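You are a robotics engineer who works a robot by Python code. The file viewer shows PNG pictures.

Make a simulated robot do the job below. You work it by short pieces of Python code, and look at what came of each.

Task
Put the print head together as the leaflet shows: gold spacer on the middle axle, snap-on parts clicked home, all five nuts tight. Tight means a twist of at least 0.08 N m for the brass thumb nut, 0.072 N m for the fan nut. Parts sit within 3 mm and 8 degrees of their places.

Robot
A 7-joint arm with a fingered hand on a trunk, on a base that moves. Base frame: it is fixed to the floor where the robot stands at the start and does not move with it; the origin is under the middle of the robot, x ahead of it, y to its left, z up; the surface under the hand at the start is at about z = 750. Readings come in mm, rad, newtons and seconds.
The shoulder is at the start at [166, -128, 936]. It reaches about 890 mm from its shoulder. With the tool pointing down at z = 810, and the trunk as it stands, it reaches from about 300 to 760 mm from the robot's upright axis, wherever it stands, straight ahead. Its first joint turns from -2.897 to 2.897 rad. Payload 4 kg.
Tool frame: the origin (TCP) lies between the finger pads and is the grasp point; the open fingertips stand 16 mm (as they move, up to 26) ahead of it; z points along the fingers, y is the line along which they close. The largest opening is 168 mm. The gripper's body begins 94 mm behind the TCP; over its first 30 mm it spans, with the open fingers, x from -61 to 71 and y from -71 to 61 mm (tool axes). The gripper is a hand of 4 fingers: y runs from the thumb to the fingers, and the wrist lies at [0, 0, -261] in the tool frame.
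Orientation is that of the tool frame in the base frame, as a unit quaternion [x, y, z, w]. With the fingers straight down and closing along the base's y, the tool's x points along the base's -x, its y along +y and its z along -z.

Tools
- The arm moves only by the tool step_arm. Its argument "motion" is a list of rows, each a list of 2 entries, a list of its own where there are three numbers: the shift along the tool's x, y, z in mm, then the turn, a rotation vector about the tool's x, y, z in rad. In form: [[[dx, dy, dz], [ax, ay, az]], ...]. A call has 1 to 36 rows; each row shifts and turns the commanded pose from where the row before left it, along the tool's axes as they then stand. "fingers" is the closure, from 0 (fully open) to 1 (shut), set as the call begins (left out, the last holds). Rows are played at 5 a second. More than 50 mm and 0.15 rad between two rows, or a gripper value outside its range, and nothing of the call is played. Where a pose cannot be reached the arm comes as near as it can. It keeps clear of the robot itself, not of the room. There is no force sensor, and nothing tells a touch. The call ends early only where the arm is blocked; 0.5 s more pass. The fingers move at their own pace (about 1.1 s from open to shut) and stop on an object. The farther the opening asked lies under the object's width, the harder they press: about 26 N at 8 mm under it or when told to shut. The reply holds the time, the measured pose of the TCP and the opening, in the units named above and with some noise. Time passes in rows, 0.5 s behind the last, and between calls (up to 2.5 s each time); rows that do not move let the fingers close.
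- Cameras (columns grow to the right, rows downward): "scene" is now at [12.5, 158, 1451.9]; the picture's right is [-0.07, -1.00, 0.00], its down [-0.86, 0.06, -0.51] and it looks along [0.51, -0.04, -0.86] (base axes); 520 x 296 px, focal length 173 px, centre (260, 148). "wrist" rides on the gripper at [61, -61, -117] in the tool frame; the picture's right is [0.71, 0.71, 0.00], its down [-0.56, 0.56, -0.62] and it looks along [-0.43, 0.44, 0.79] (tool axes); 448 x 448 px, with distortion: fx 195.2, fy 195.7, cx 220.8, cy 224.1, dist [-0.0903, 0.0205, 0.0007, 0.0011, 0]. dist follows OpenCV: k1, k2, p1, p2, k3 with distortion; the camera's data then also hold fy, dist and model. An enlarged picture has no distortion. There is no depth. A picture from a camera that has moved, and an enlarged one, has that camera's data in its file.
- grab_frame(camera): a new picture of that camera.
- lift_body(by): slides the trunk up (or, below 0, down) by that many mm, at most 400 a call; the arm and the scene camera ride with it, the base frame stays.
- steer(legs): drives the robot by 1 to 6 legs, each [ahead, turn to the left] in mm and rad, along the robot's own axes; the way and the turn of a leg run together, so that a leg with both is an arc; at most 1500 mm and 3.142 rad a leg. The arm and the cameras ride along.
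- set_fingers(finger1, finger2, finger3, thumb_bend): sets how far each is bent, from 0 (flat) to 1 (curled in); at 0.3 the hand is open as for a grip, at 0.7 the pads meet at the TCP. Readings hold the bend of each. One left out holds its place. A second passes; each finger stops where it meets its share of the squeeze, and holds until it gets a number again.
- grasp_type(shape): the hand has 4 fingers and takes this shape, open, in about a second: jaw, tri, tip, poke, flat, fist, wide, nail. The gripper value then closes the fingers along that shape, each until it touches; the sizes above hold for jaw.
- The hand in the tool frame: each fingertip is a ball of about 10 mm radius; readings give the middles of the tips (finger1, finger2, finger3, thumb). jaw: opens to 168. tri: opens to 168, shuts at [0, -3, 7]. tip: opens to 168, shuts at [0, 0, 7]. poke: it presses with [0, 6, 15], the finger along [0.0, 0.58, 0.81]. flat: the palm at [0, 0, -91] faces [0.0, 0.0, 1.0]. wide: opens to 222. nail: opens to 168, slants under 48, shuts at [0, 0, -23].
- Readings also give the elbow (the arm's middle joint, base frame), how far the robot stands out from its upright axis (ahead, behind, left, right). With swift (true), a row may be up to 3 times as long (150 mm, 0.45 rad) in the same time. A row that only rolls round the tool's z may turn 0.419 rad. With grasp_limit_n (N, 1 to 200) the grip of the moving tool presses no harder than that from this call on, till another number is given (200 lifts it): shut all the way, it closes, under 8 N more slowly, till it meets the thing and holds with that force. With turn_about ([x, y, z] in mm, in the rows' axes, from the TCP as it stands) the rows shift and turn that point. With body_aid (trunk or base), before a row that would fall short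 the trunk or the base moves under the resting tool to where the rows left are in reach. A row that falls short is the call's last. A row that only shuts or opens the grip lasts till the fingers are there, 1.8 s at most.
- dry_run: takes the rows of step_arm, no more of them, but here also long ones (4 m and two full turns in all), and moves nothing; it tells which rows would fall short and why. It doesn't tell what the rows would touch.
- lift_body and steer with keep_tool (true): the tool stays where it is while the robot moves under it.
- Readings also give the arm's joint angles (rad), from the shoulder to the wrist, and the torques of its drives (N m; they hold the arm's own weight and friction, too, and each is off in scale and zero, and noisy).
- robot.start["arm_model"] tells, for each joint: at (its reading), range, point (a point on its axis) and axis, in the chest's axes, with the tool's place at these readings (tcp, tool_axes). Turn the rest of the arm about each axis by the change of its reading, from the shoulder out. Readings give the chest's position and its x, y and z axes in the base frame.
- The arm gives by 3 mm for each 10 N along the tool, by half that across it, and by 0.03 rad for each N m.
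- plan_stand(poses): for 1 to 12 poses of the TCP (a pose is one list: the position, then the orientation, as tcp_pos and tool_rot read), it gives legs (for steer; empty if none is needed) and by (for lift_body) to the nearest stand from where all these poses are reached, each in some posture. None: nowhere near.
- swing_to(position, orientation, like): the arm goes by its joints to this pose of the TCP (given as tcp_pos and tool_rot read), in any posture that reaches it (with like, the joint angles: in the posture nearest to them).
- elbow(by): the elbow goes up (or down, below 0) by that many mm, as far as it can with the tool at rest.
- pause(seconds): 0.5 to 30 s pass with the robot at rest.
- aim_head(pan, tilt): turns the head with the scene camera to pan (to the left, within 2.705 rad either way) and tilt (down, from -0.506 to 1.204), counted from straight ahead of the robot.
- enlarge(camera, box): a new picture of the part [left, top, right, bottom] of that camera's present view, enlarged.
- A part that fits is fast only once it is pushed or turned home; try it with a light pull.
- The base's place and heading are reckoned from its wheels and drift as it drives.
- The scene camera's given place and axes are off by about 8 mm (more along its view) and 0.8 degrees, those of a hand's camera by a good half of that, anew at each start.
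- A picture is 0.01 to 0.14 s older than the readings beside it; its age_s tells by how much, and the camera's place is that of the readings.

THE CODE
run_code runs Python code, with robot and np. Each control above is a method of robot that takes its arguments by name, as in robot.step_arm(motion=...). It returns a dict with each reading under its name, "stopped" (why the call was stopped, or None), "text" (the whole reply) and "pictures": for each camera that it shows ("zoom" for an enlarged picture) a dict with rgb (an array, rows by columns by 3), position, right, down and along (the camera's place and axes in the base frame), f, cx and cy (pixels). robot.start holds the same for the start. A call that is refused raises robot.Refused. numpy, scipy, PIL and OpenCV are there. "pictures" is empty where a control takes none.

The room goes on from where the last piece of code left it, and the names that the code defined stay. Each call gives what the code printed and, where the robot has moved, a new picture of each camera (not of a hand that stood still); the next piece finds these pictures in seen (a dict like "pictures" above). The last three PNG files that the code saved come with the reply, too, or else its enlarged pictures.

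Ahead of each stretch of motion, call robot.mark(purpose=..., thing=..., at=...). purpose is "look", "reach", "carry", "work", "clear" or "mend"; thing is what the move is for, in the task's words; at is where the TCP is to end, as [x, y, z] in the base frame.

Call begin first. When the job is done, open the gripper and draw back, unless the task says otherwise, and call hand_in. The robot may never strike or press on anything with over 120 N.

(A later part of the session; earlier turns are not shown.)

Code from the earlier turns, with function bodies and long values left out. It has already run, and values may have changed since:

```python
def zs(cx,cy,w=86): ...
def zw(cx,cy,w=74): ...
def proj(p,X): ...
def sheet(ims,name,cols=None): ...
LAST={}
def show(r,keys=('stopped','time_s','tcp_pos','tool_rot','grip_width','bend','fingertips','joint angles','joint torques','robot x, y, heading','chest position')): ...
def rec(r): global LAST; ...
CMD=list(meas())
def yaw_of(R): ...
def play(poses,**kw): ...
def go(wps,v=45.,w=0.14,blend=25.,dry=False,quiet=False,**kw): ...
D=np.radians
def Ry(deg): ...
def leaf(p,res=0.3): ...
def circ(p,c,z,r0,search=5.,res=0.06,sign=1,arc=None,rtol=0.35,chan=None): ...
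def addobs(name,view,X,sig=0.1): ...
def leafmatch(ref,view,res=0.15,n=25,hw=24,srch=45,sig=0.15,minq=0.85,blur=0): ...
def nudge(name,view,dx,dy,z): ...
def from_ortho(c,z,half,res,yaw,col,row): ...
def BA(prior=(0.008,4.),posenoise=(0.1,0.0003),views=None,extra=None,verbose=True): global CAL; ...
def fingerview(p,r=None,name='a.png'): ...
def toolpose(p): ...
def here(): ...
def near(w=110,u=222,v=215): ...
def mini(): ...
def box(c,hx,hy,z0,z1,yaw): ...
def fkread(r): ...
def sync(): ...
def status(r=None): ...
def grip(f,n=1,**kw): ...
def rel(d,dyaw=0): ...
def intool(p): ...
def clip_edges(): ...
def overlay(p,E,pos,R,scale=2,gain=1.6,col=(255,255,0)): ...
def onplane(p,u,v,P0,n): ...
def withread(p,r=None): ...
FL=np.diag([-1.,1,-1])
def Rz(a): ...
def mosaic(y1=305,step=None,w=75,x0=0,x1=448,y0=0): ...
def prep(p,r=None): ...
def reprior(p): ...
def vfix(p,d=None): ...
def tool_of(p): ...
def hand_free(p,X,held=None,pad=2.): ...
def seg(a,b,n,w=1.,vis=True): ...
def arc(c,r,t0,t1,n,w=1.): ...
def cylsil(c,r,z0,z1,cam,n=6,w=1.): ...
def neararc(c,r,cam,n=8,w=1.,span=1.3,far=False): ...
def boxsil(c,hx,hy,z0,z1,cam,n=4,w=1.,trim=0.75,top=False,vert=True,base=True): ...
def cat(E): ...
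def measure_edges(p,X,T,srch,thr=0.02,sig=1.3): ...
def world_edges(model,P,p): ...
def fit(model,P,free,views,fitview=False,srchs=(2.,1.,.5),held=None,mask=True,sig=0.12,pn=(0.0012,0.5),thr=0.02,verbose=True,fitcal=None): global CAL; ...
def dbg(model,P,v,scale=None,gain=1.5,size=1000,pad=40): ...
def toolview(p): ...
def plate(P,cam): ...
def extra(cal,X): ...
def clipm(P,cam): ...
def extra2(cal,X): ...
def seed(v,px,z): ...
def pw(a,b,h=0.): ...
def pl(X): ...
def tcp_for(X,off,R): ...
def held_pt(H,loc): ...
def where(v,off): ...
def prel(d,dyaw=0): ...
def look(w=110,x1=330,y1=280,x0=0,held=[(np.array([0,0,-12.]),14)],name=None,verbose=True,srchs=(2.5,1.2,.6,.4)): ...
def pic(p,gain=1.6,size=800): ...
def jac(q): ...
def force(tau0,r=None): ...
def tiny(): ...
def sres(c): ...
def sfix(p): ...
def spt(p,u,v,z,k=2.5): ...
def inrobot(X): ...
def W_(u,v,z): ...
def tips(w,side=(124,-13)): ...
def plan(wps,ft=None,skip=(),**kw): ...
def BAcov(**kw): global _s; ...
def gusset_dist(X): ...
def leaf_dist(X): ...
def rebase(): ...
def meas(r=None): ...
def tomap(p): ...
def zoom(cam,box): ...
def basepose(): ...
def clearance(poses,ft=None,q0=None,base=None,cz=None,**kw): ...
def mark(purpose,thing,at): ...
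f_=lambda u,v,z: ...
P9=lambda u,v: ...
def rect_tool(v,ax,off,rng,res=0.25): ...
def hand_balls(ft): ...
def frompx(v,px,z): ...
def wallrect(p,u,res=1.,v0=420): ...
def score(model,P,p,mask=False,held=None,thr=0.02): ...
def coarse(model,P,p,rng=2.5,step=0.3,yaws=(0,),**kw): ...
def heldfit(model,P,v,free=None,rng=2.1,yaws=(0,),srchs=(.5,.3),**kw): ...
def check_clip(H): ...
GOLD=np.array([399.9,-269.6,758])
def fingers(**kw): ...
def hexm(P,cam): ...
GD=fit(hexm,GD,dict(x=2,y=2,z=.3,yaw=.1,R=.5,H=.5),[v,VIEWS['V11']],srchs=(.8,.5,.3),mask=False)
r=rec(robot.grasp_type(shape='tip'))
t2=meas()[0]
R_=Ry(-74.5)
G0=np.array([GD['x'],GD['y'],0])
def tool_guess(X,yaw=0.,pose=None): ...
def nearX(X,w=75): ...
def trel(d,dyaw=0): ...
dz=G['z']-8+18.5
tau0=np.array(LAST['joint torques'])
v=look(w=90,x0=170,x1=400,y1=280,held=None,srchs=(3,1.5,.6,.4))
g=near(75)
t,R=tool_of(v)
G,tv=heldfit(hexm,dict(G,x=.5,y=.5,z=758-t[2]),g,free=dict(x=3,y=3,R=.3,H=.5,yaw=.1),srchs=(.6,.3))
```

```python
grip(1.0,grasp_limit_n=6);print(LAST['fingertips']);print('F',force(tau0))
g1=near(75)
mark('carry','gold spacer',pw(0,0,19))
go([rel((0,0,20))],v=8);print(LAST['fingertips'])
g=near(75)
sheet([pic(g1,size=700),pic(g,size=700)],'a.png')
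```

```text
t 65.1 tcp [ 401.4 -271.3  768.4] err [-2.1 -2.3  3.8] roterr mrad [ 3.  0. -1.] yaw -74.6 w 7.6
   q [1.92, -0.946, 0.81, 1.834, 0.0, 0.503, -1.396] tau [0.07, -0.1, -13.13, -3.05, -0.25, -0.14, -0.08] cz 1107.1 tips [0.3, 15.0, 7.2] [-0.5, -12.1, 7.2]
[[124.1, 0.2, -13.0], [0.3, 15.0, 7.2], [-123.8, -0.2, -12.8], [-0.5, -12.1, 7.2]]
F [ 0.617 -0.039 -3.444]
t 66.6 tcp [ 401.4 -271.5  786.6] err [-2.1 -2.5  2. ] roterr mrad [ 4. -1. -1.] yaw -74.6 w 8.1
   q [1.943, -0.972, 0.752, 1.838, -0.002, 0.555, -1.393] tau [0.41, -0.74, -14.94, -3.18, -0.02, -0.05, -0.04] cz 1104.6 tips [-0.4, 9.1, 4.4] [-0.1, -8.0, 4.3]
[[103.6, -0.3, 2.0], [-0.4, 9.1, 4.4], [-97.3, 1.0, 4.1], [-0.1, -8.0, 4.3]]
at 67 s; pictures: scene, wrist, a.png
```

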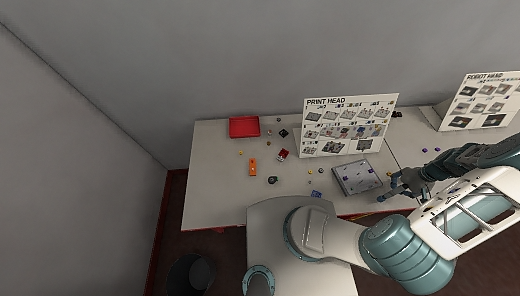

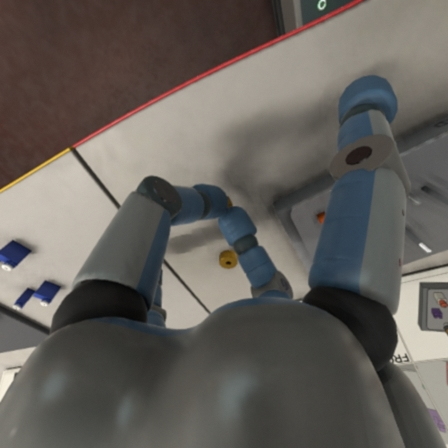

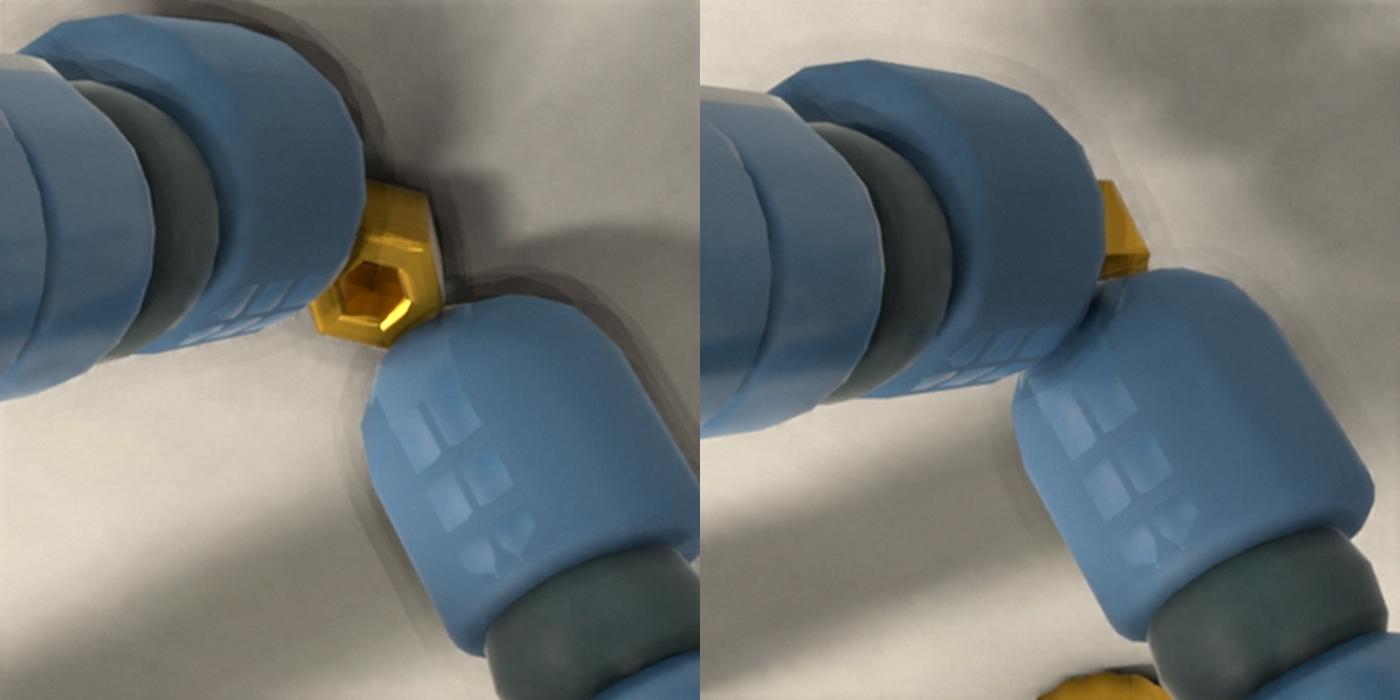

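```python
print(robot.dry_run(motion=[[[0,0,0],[0,0,0]]])['text'])
u=proj(sfix(seen['scene']),meas()[0]+[0,0,-15]);a=zs(u[0],u[1],30)
g=near(50,224,205)
sheet([pic(a,size=1000,gain=1.3),pic(g,size=700)],'a.png')
```

```text
every row is in reach
fingertips at the last pose, as now bent (base frame): [[373.0, -170.0, 784.0], [410.0, -268.0, 782.0], [428.0, -365.0, 781.0], [394.0, -272.0, 782.0]]
at 67 s; pictures: scene, wrist, a.png
```

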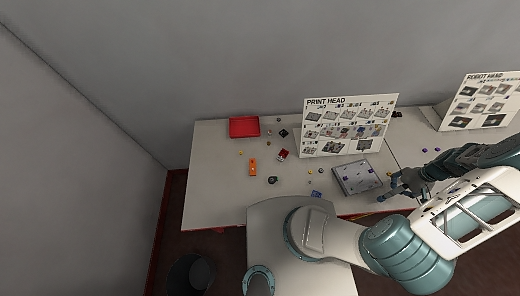

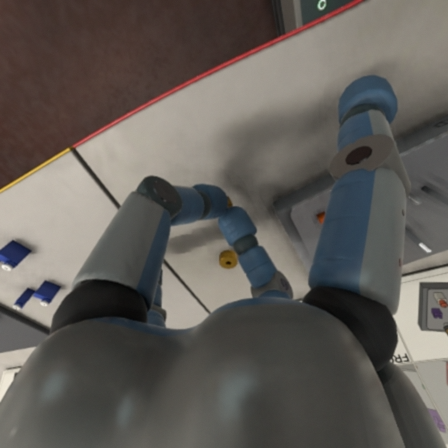

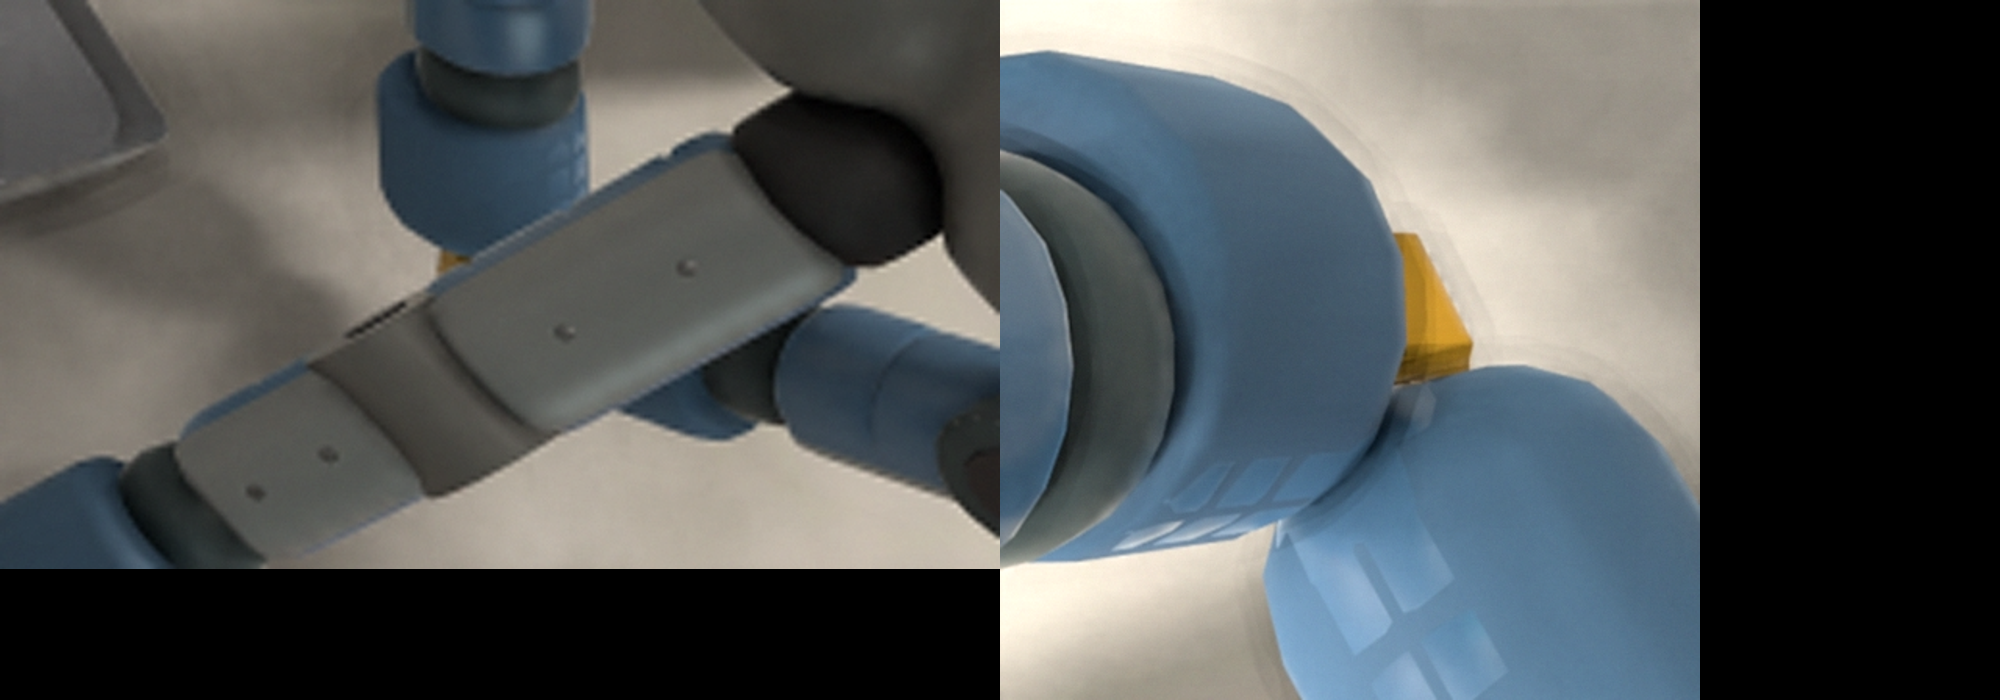

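```python
gs=[near(24,228,203) for _ in range(4)];g=dict(gs[0]);g['rgb']=np.mean([x['rgb'] for x in gs],0).astype(np.uint8);GT=g
pic(g,size=1100,gain=1.5).save('a.png');print(g['f'],g['cx'],g['cy'])
ss=[zs(u[0],u[1],12) for _ in range(4)];a=dict(ss[0]);a['rgb']=np.mean([x['rgb'] for x in ss],0).astype(np.uint8);pic(a,size=1000,gain=1.5).save('b.png')
```

```text
2766.9 121.5 523.4
at 67 s; pictures: a.png, b.png
```

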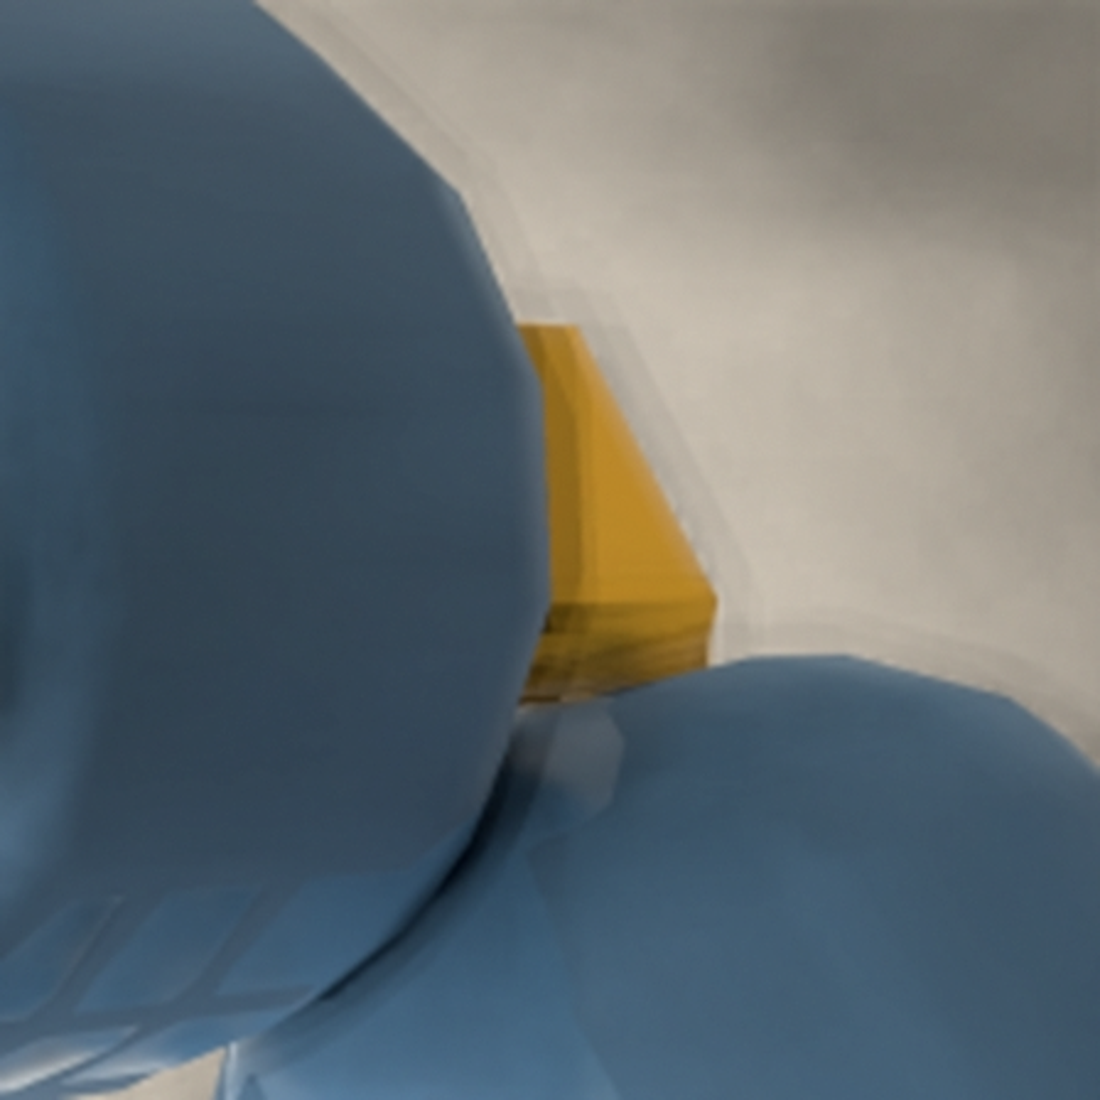

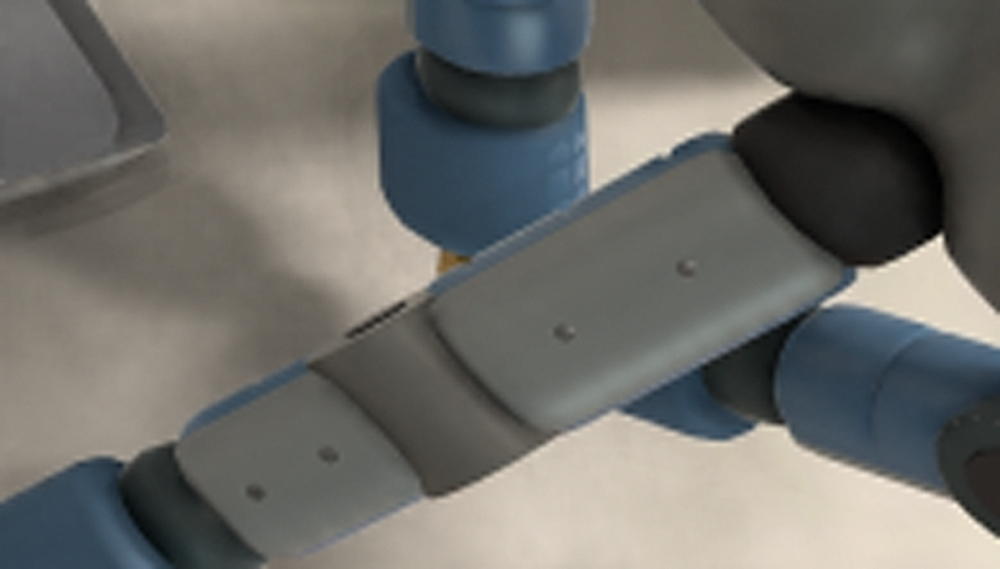

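```python
mark('mend','gold spacer',GOLD+[0,0,14])
tau0=np.array(LAST['joint torques'])
go([rel((0,0,-14))],v=5);print('F',force(tau0))
g=near(24,228,203)
sheet([pic(GT,size=500),pic(g,size=500)],'a.png')
```

```text
t 67.9 tcp [ 402.  -270.3  772.7] err [-1.5 -1.3  2.1] roterr mrad [ 4. -1. -1.] yaw -74.6 w 8.1
   q [1.937, -0.967, 0.789, 1.834, -0.002, 0.522, -1.393] tau [0.09, -0.61, -14.86, -3.48, 0.02, -0.12, -0.01] cz 1104.6 tips [-0.4, 9.1, 4.4] [-0.1, -8.0, 4.3]
F [ 0.11  -0.374 -0.24 ]
at 68 s; pictures: scene, wrist, a.png
```

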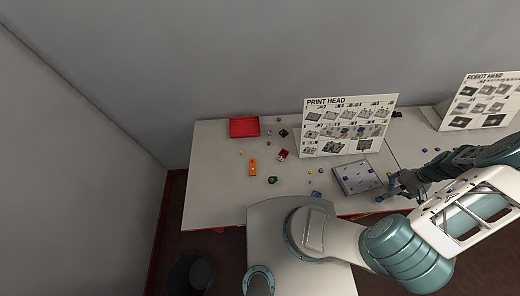

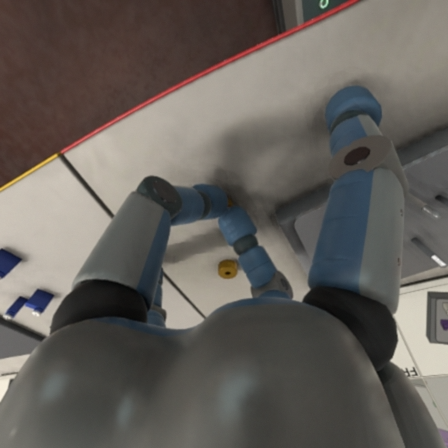

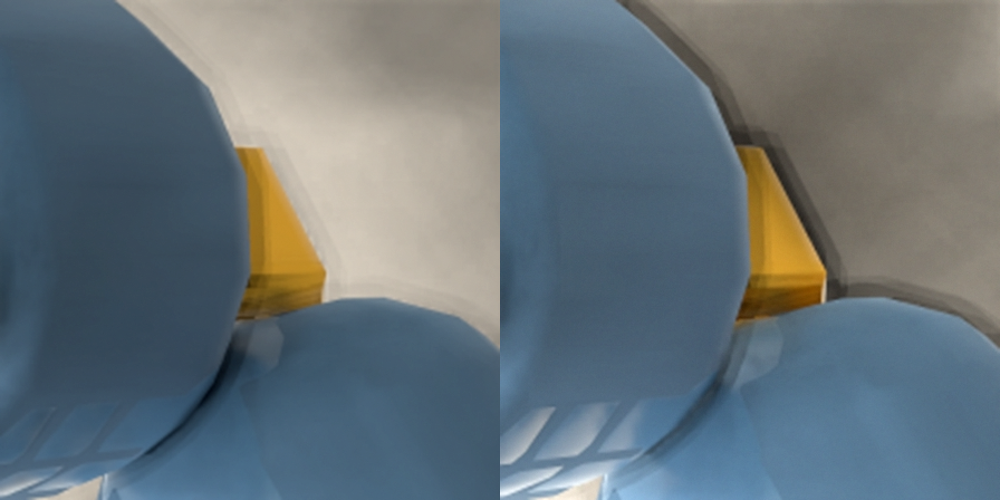

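```python
for k in range(3):
    go([rel((0,0,-1.8))],v=5);F=force(tau0);print('F',F)
    if F[2]<-1.3: break
g=near(24,228,203)
sheet([pic(GT,size=500),pic(g,size=500)],'a.png')
```

```text
t 68.6 tcp [ 400.5 -269.2  771.8] err [-3.  -0.2  3. ] roterr mrad [ 4. -1. -1.] yaw -74.6 w 7.1
   q [1.936, -0.965, 0.794, 1.833, -0.003, 0.52, -1.393] tau [-0.06, -0.25, -13.37, -3.07, 0.1, -0.1, -0.04] cz 1104.7 tips [-0.4, 9.1, 4.4] [-0.1, -8.0, 4.3]
F [-0.092 -0.507 -3.799]
at 69 s; pictures: scene, wrist, a.png
```

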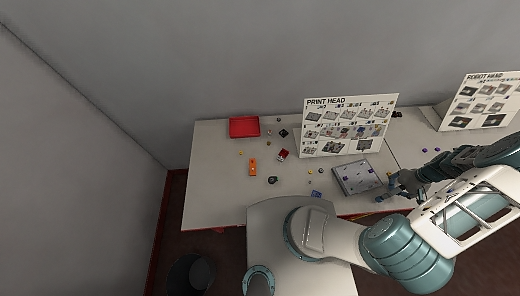

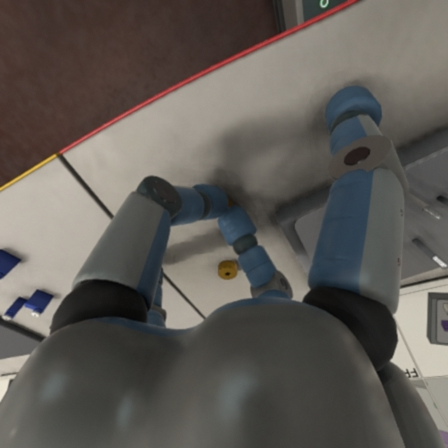

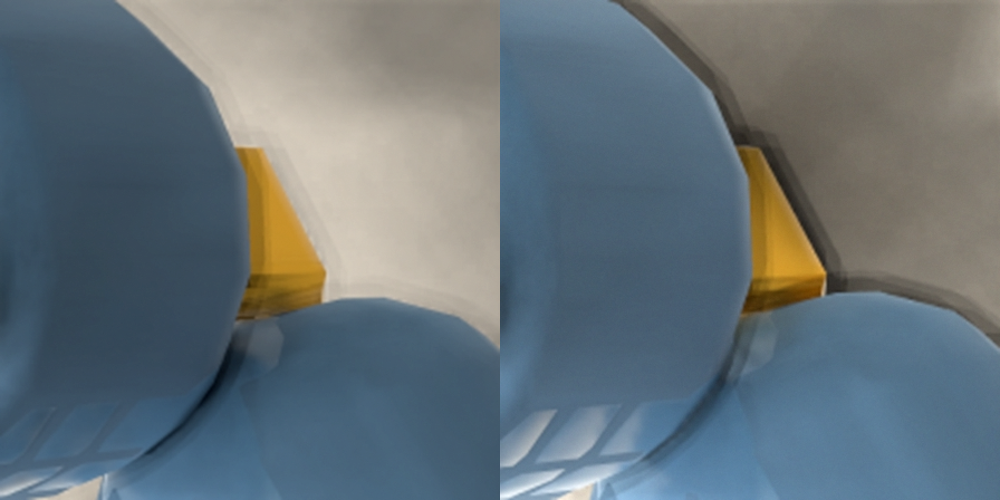

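```python
r=play([rel((0,0,0.5)),rel((0,0,0.8))],fingers=0.87);status()
```

```text
t 70.1 tcp [ 402.4 -269.3  771. ] err [-1.1 -0.3  1.4] roterr mrad [ 4. -1. -1.] yaw -74.6 w 22.0
   q [1.936, -0.965, 0.796, 1.833, -0.002, 0.518, -1.393] tau [0.06, -0.41, -14.74, -3.47, -0.02, -0.07, -0.03] cz 1104.6 tips [-0.2, 19.9, 7.4] [-0.2, -19.3, 6.1]
at 70 s; pictures: scene, wrist
```

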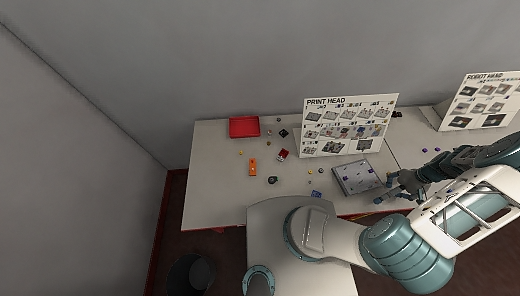

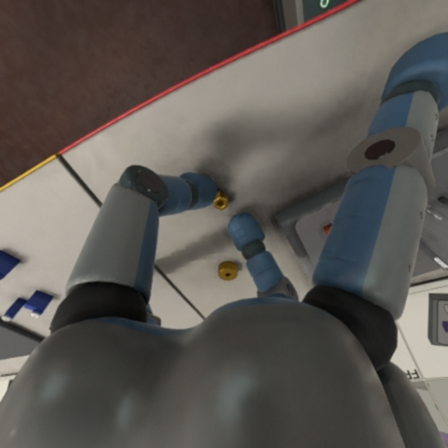

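```python
print(robot.dry_run(motion=[[[0,0,0],[0,0,0]]])['text'])
g=near(75);pic(g).save('a.png')
```

```text
every row is in reach
fingertips at the last pose, as now bent (base frame): [[368.0, -152.0, 783.0], [421.0, -265.0, 764.0], [435.0, -390.0, 783.0], [382.0, -276.0, 765.0]]
at 70 s; pictures: scene, wrist, a.png
```

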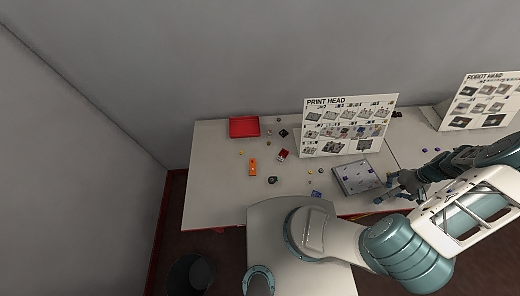

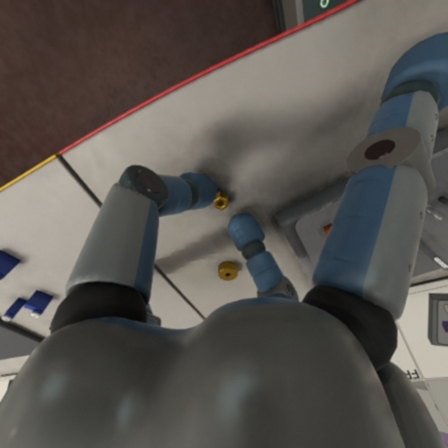

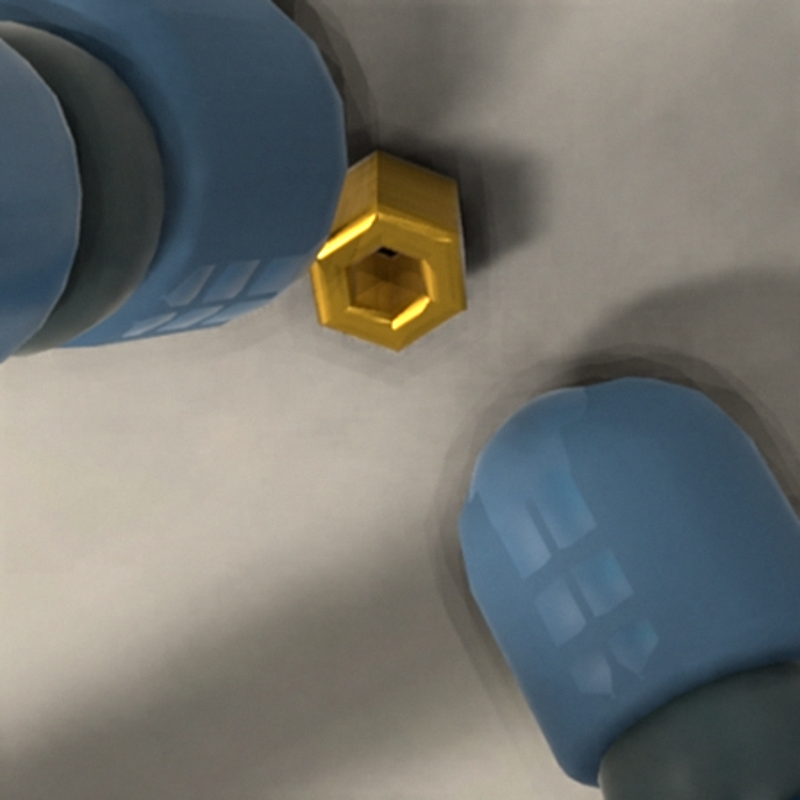

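```python
G.update(R=6.42,H=8.0)
G,tv=heldfit(hexm,dict(G,x=0,y=-2.5,z=-13.5,yaw=D(50)),g,free=dict(x=3,y=3,z=.5,yaw=.15),rng=2.7,yaws=(-5,0,5),srchs=(.6,.3))
mark('reach','gold spacer',GOLD+[0,0,10])
tau0=np.array(LAST['joint torques'])
dyaw=np.degrees(G['yaw'])-60;print(dyaw)
go([trel((G['x']-0.3,G['y']-0.3,-0.5),dyaw),trel((G['x']-0.3,G['y']-0.3,-4.0),dyaw)],v=3,w=.06,blend=1);print('F',force(tau0))
g=near(75);G,tv=heldfit(hexm,dict(G,x=0,y=0,z=-9.5,yaw=D(60)),g,free=dict(x=3,y=3,z=.5,yaw=.1),srchs=(.6,.3))
sheet([pic(g,size=600),dbg(hexm,G,tv,size=500)],'b.png')
```

```text
view 0 edges 38/46 inl 37 mad 0.062
   x=-0.28(0.16) y=-2.98(0.17) z=-13.21(0.38) yaw=51.77(0.97)
-8.226799393577316
t 71.6 tcp [ 397.1 -270.5  768.2] err [-3.1 -1.2  2.6] roterr mrad [-1. -2.  2.] yaw -82.6 w 22.0
   q [1.927, -0.946, 0.798, 1.847, 0.002, 0.496, -1.262] tau [0.32, 0.3, -13.51, -3.17, 0.09, -0.08, -0.08] cz 1104.7 tips [-0.2, 19.9, 7.4] [-0.2, -19.3, 6.1]
F [-0.412 -0.322 -3.036]
  view 0 edges 45/46 inl 42 mad 0.044
   x=-0.48(0.15) y=0.47(0.16) z=-9.42(0.33) yaw=60.37(0.92)
at 72 s; pictures: scene, wrist, b.png
```

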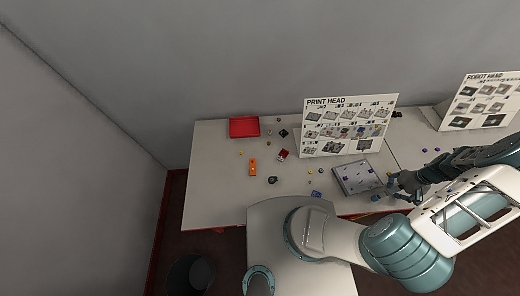

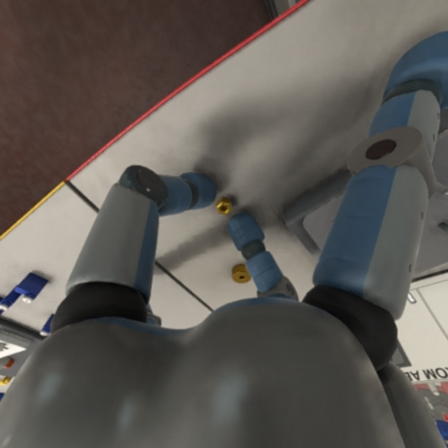

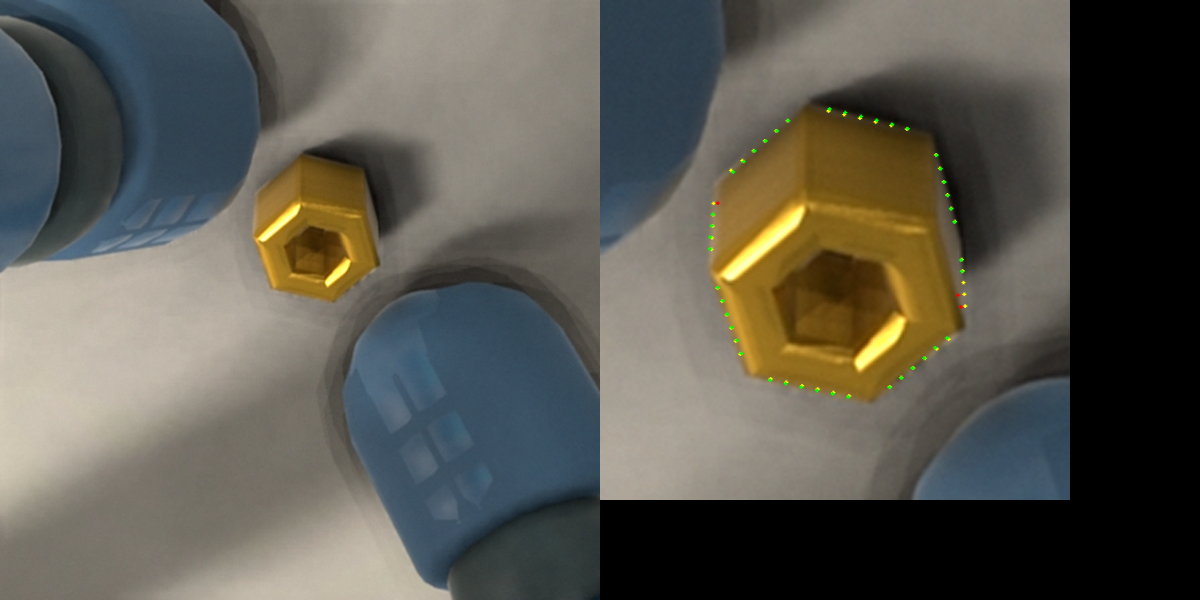

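```python
grip(0.963,n=6,grasp_limit_n=10);print(LAST['fingertips']);print('F',force(tau0))
g=near(75);pic(g).save('a.png')
```

```text
t 73.7 tcp [ 397.  -269.9  767.8] err [-3.2 -0.6  2.2] roterr mrad [-3. -0.  2.] yaw -82.6 w 13.5
   q [1.927, -0.946, 0.796, 1.847, 0.003, 0.497, -1.262] tau [0.0, -0.63, -13.28, -2.77, -0.08, -0.12, -0.04] cz 1104.6 tips [0.0, 12.1, 5.0] [0.0, -13.1, 4.6]
[[111.8, -0.4, -3.2], [0.0, 12.1, 5.0], [-109.8, -0.5, -3.1], [0.0, -13.1, 4.6]]
F [ 0.248 -0.047 -4.112]
at 74 s; pictures: scene, wrist, a.png
```

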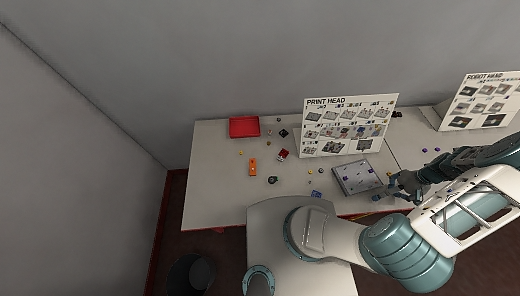

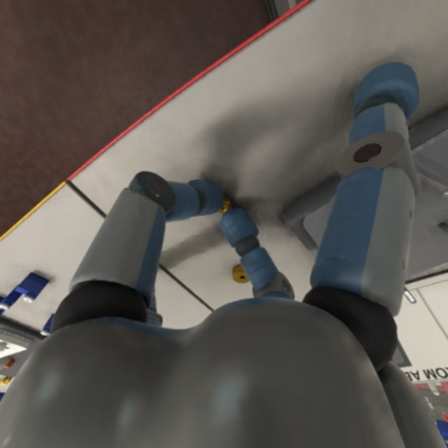

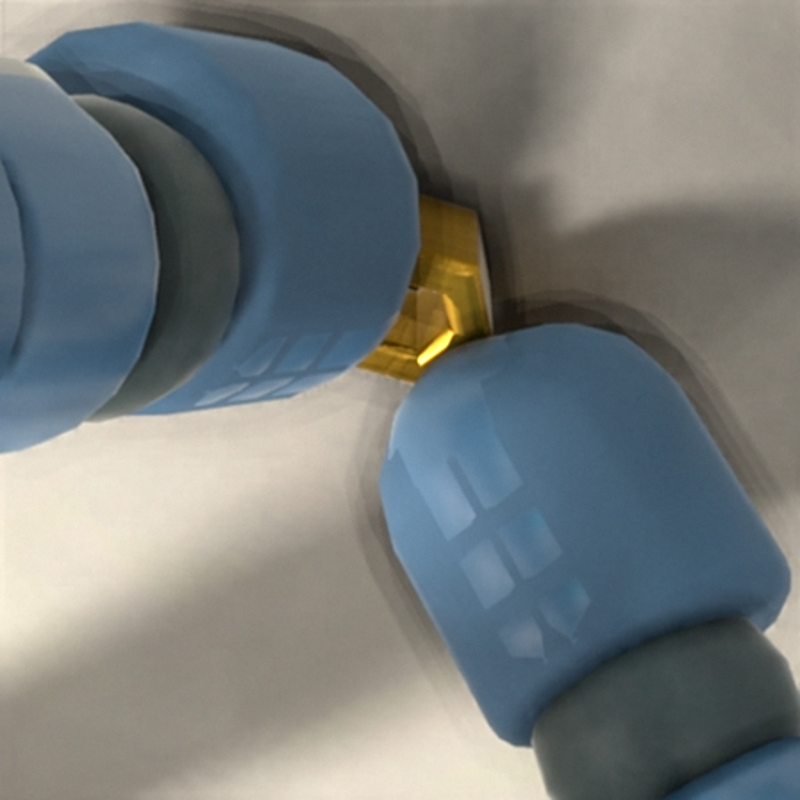

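```python
g1=near(60,224,208)
mark('carry','gold spacer',pw(0,0,19))
go([rel((0,0,15))],v=6);print(LAST['fingertips'])
g=near(60,224,208)
sheet([pic(g1,size=700),pic(g,size=700)],'a.png')
```

```text
t 75.2 tcp [ 396.7 -271.4  781.8] err [-3.5 -2.1  1.2] roterr mrad [-3. -0.  2.] yaw -82.6 w 7.5
   q [1.927, -0.944, 0.756, 1.859, 0.002, 0.525, -1.265] tau [0.05, -0.44, -14.2, -3.32, -0.01, -0.02, -0.03] cz 1104.6 tips [-0.7, 9.4, 4.4] [0.1, -11.5, 6.0]
[[122.2, 0.1, -10.3], [-0.7, 9.4, 4.4], [-121.3, -0.2, -11.1], [0.1, -11.5, 6.0]]
at 75 s; pictures: scene, wrist, a.png
```

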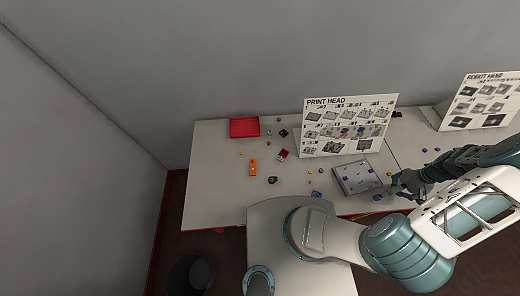

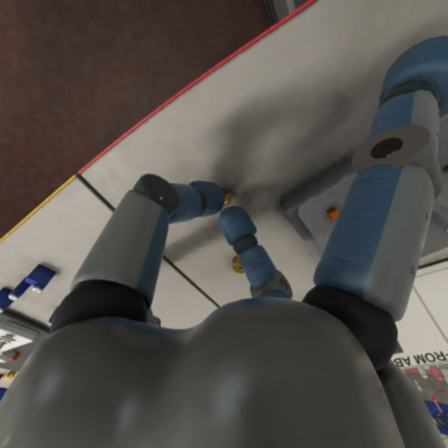

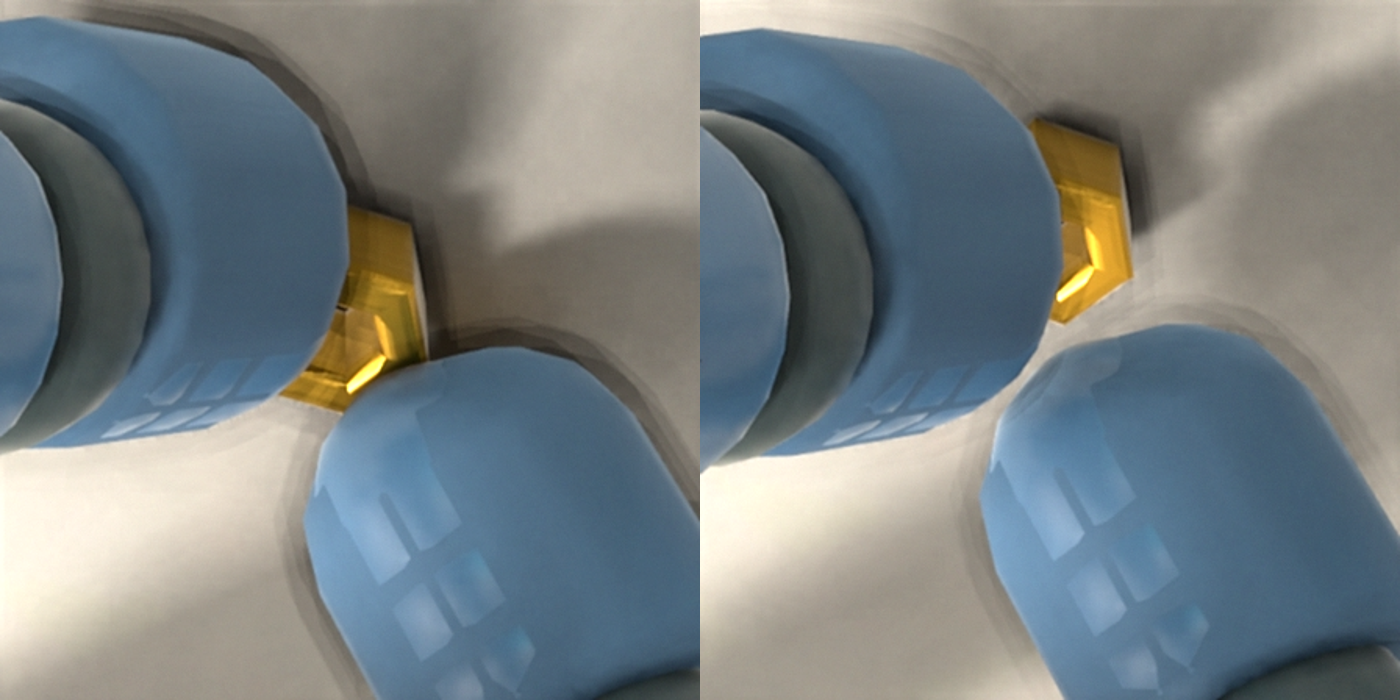

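```python
mark('mend','gold spacer',GOLD+[0,0,9])
tau0=np.array(LAST['joint torques'])
r=play([rel((0,0,-1)),rel((0,0,-3)),rel((0,0,-5))],fingers=0.895,grasp_limit_n=10);status()
g=near(75);G,tv=heldfit(hexm,dict(G,x=0,y=0,z=-18.5,yaw=D(60)),g,free=dict(x=3,y=3,z=.5,yaw=.1),srchs=(.6,.3),yaws=(-5,0,5))
sheet([pic(g,size=600),dbg(hexm,G,tv,size=500)],'b.png')
```

```text
t 76.4 tcp [ 396.7 -270.7  776.7] err [-3.5 -1.4  1.1] roterr mrad [-0.  0.  2.] yaw -82.6 w 17.6
   q [1.922, -0.942, 0.77, 1.857, 0.002, 0.515, -1.262] tau [0.6, -0.49, -14.35, -3.49, -0.03, -0.08, -0.09] cz 1104.6 tips [-0.6, 18.2, 6.9] [0.7, -19.6, 7.0]
  view 0 edges 38/46 inl 36 mad 0.071
   x=-0.10(0.15) y=-0.84(0.17) z=-18.54(0.38) yaw=53.81(1.02)
at 76 s; pictures: scene, wrist, b.png
```

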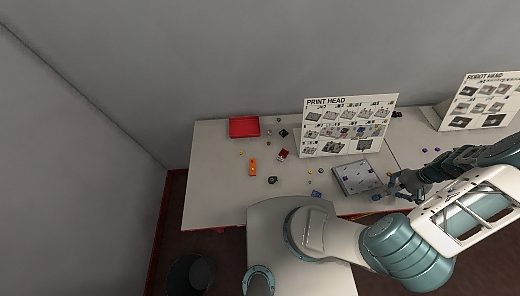

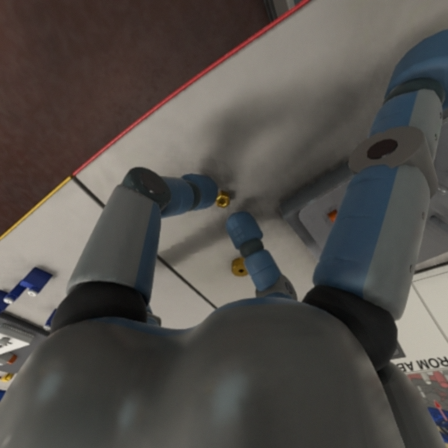

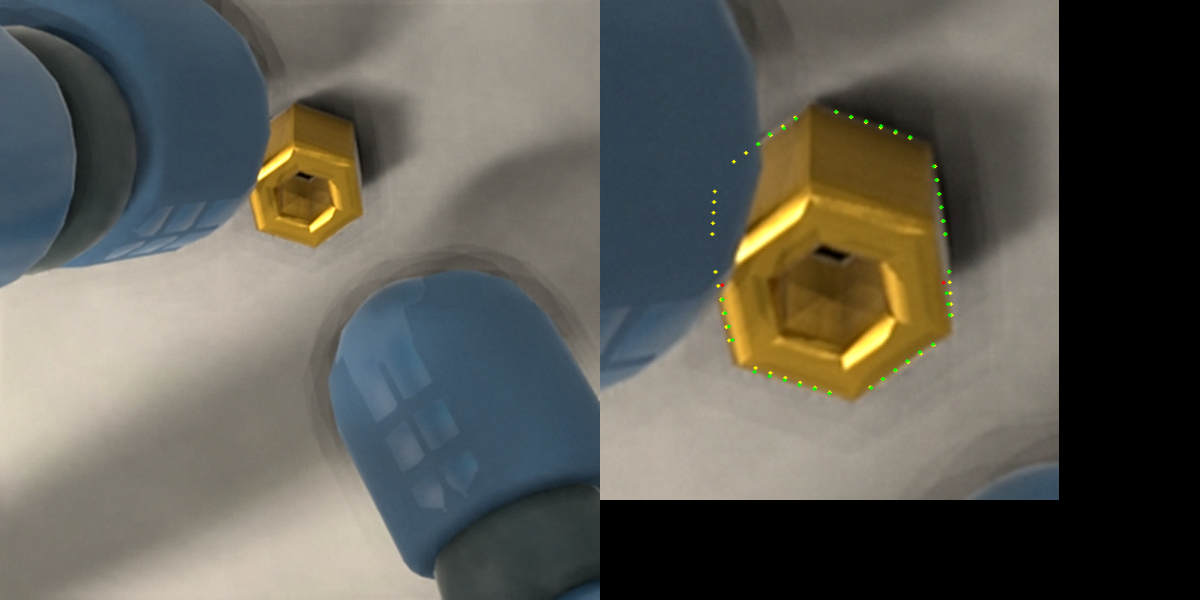

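```python
tau0=np.array(LAST['joint torques'])
go([trel((-0.1,-0.8,-3),-6),trel((-0.1,-0.8,-12.6),-6)],v=4,w=.06,blend=1);print('F',force(tau0))
g=near(75);G,tv=heldfit(hexm,dict(G,x=0,y=0,z=-8.5,yaw=D(60)),g,free=dict(x=3,y=3,z=1.5,yaw=.1),srchs=(.6,.3))
sheet([pic(g,size=600),dbg(hexm,G,tv,size=500)],'b.png')
```

```text
t 77.9 tcp [ 396.7 -271.   767.8] err [-2.7 -1.7  4.8] roterr mrad [-1.  1.  3.] yaw -88.5 w 18.5
   q [1.908, -0.922, 0.794, 1.857, 0.003, 0.49, -1.164] tau [-0.23, -0.7, -12.22, -2.65, -0.03, -0.41, -0.02] cz 1104.7 tips [0.1, 18.5, 6.2] [0.4, -17.8, 6.2]
F [ 0.684 -1.012 -7.169]
  view 0 edges 46/46 inl 45 mad 0.067
   x=-0.59(0.20) y=-0.22(0.21) z=-8.97(0.45) yaw=58.79(0.90)
at 78 s; pictures: scene, wrist, b.png
```

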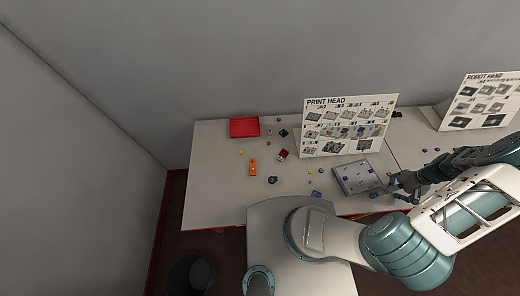

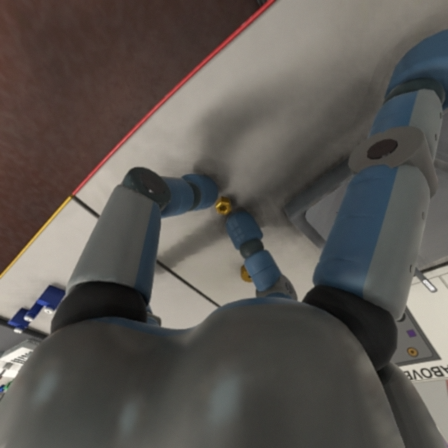

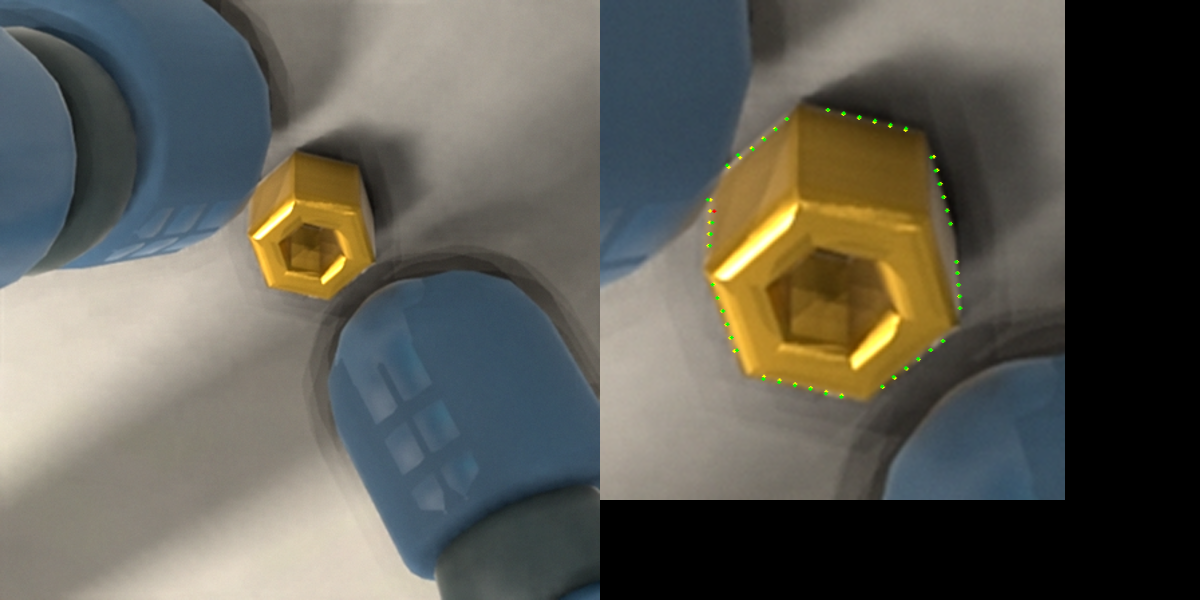

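```python
fingers(finger2=0.686,thumb_bend=0.686);print('F',force(tau0))
g1=near(60,224,208);pic(g1).save('a.png')
```

```text
t 78.8 bend [0.04, 0.67, 0.04, 0.69] tips [[124.4, -0.3, -13.4], [-0.2, 15.0, 7.3], [-124.1, -0.6, -11.9], [-0.2, -12.8, 7.2]] w 111.4 shape fingers
F [ 1.255  0.036 -7.397]
at 79 s; pictures: scene, wrist, a.png
```

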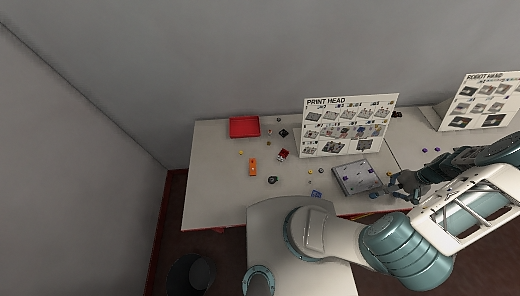

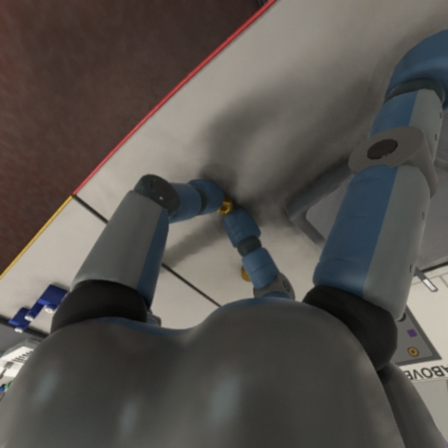

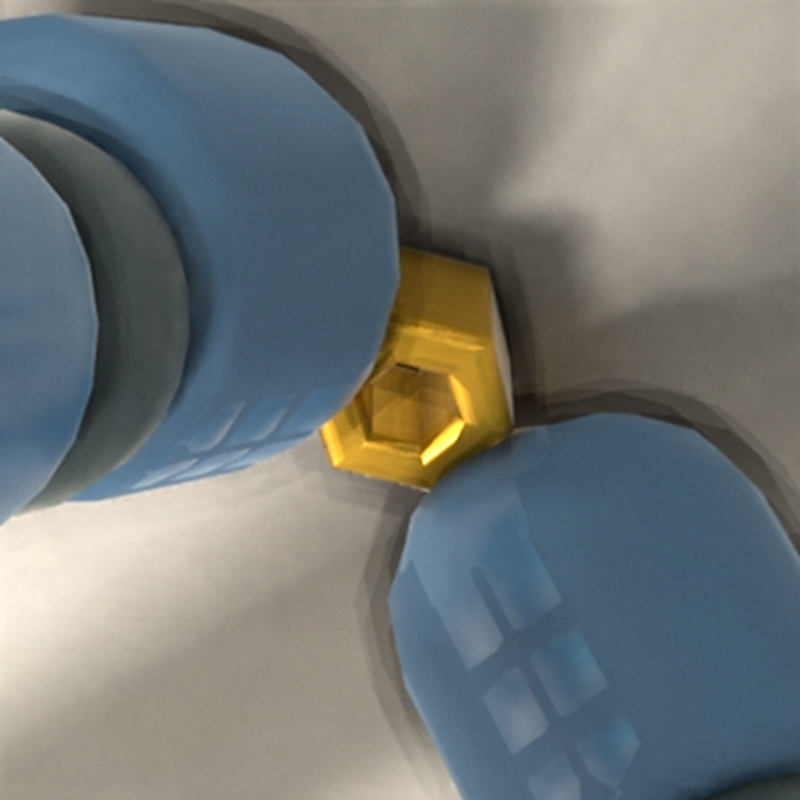

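```python
mark('carry','gold spacer',pw(0,0,19))
go([rel((0,0,16))],v=5);print(LAST['fingertips'])
g=near(60,224,208)
sheet([pic(g1,size=700),pic(g,size=700)],'a.png')
```

```text
t 80.3 tcp [ 395.8 -271.1  779.4] err [-3.6 -1.8  0.4] roterr mrad [-1.  1.  3.] yaw -88.5 w 111.5
   q [1.908, -0.922, 0.754, 1.871, 0.002, 0.517, -1.166] tau [-0.05, -0.12, -14.18, -3.31, -0.03, -0.07, -0.04] cz 1104.6 tips [0.3, 13.2, 5.5] [-0.4, -14.4, 7.4]
[[124.4, -0.3, -13.4], [0.3, 13.2, 5.5], [-124.1, -0.6, -11.9], [-0.4, -14.4, 7.4]]
at 80 s; pictures: scene, wrist, a.png
```

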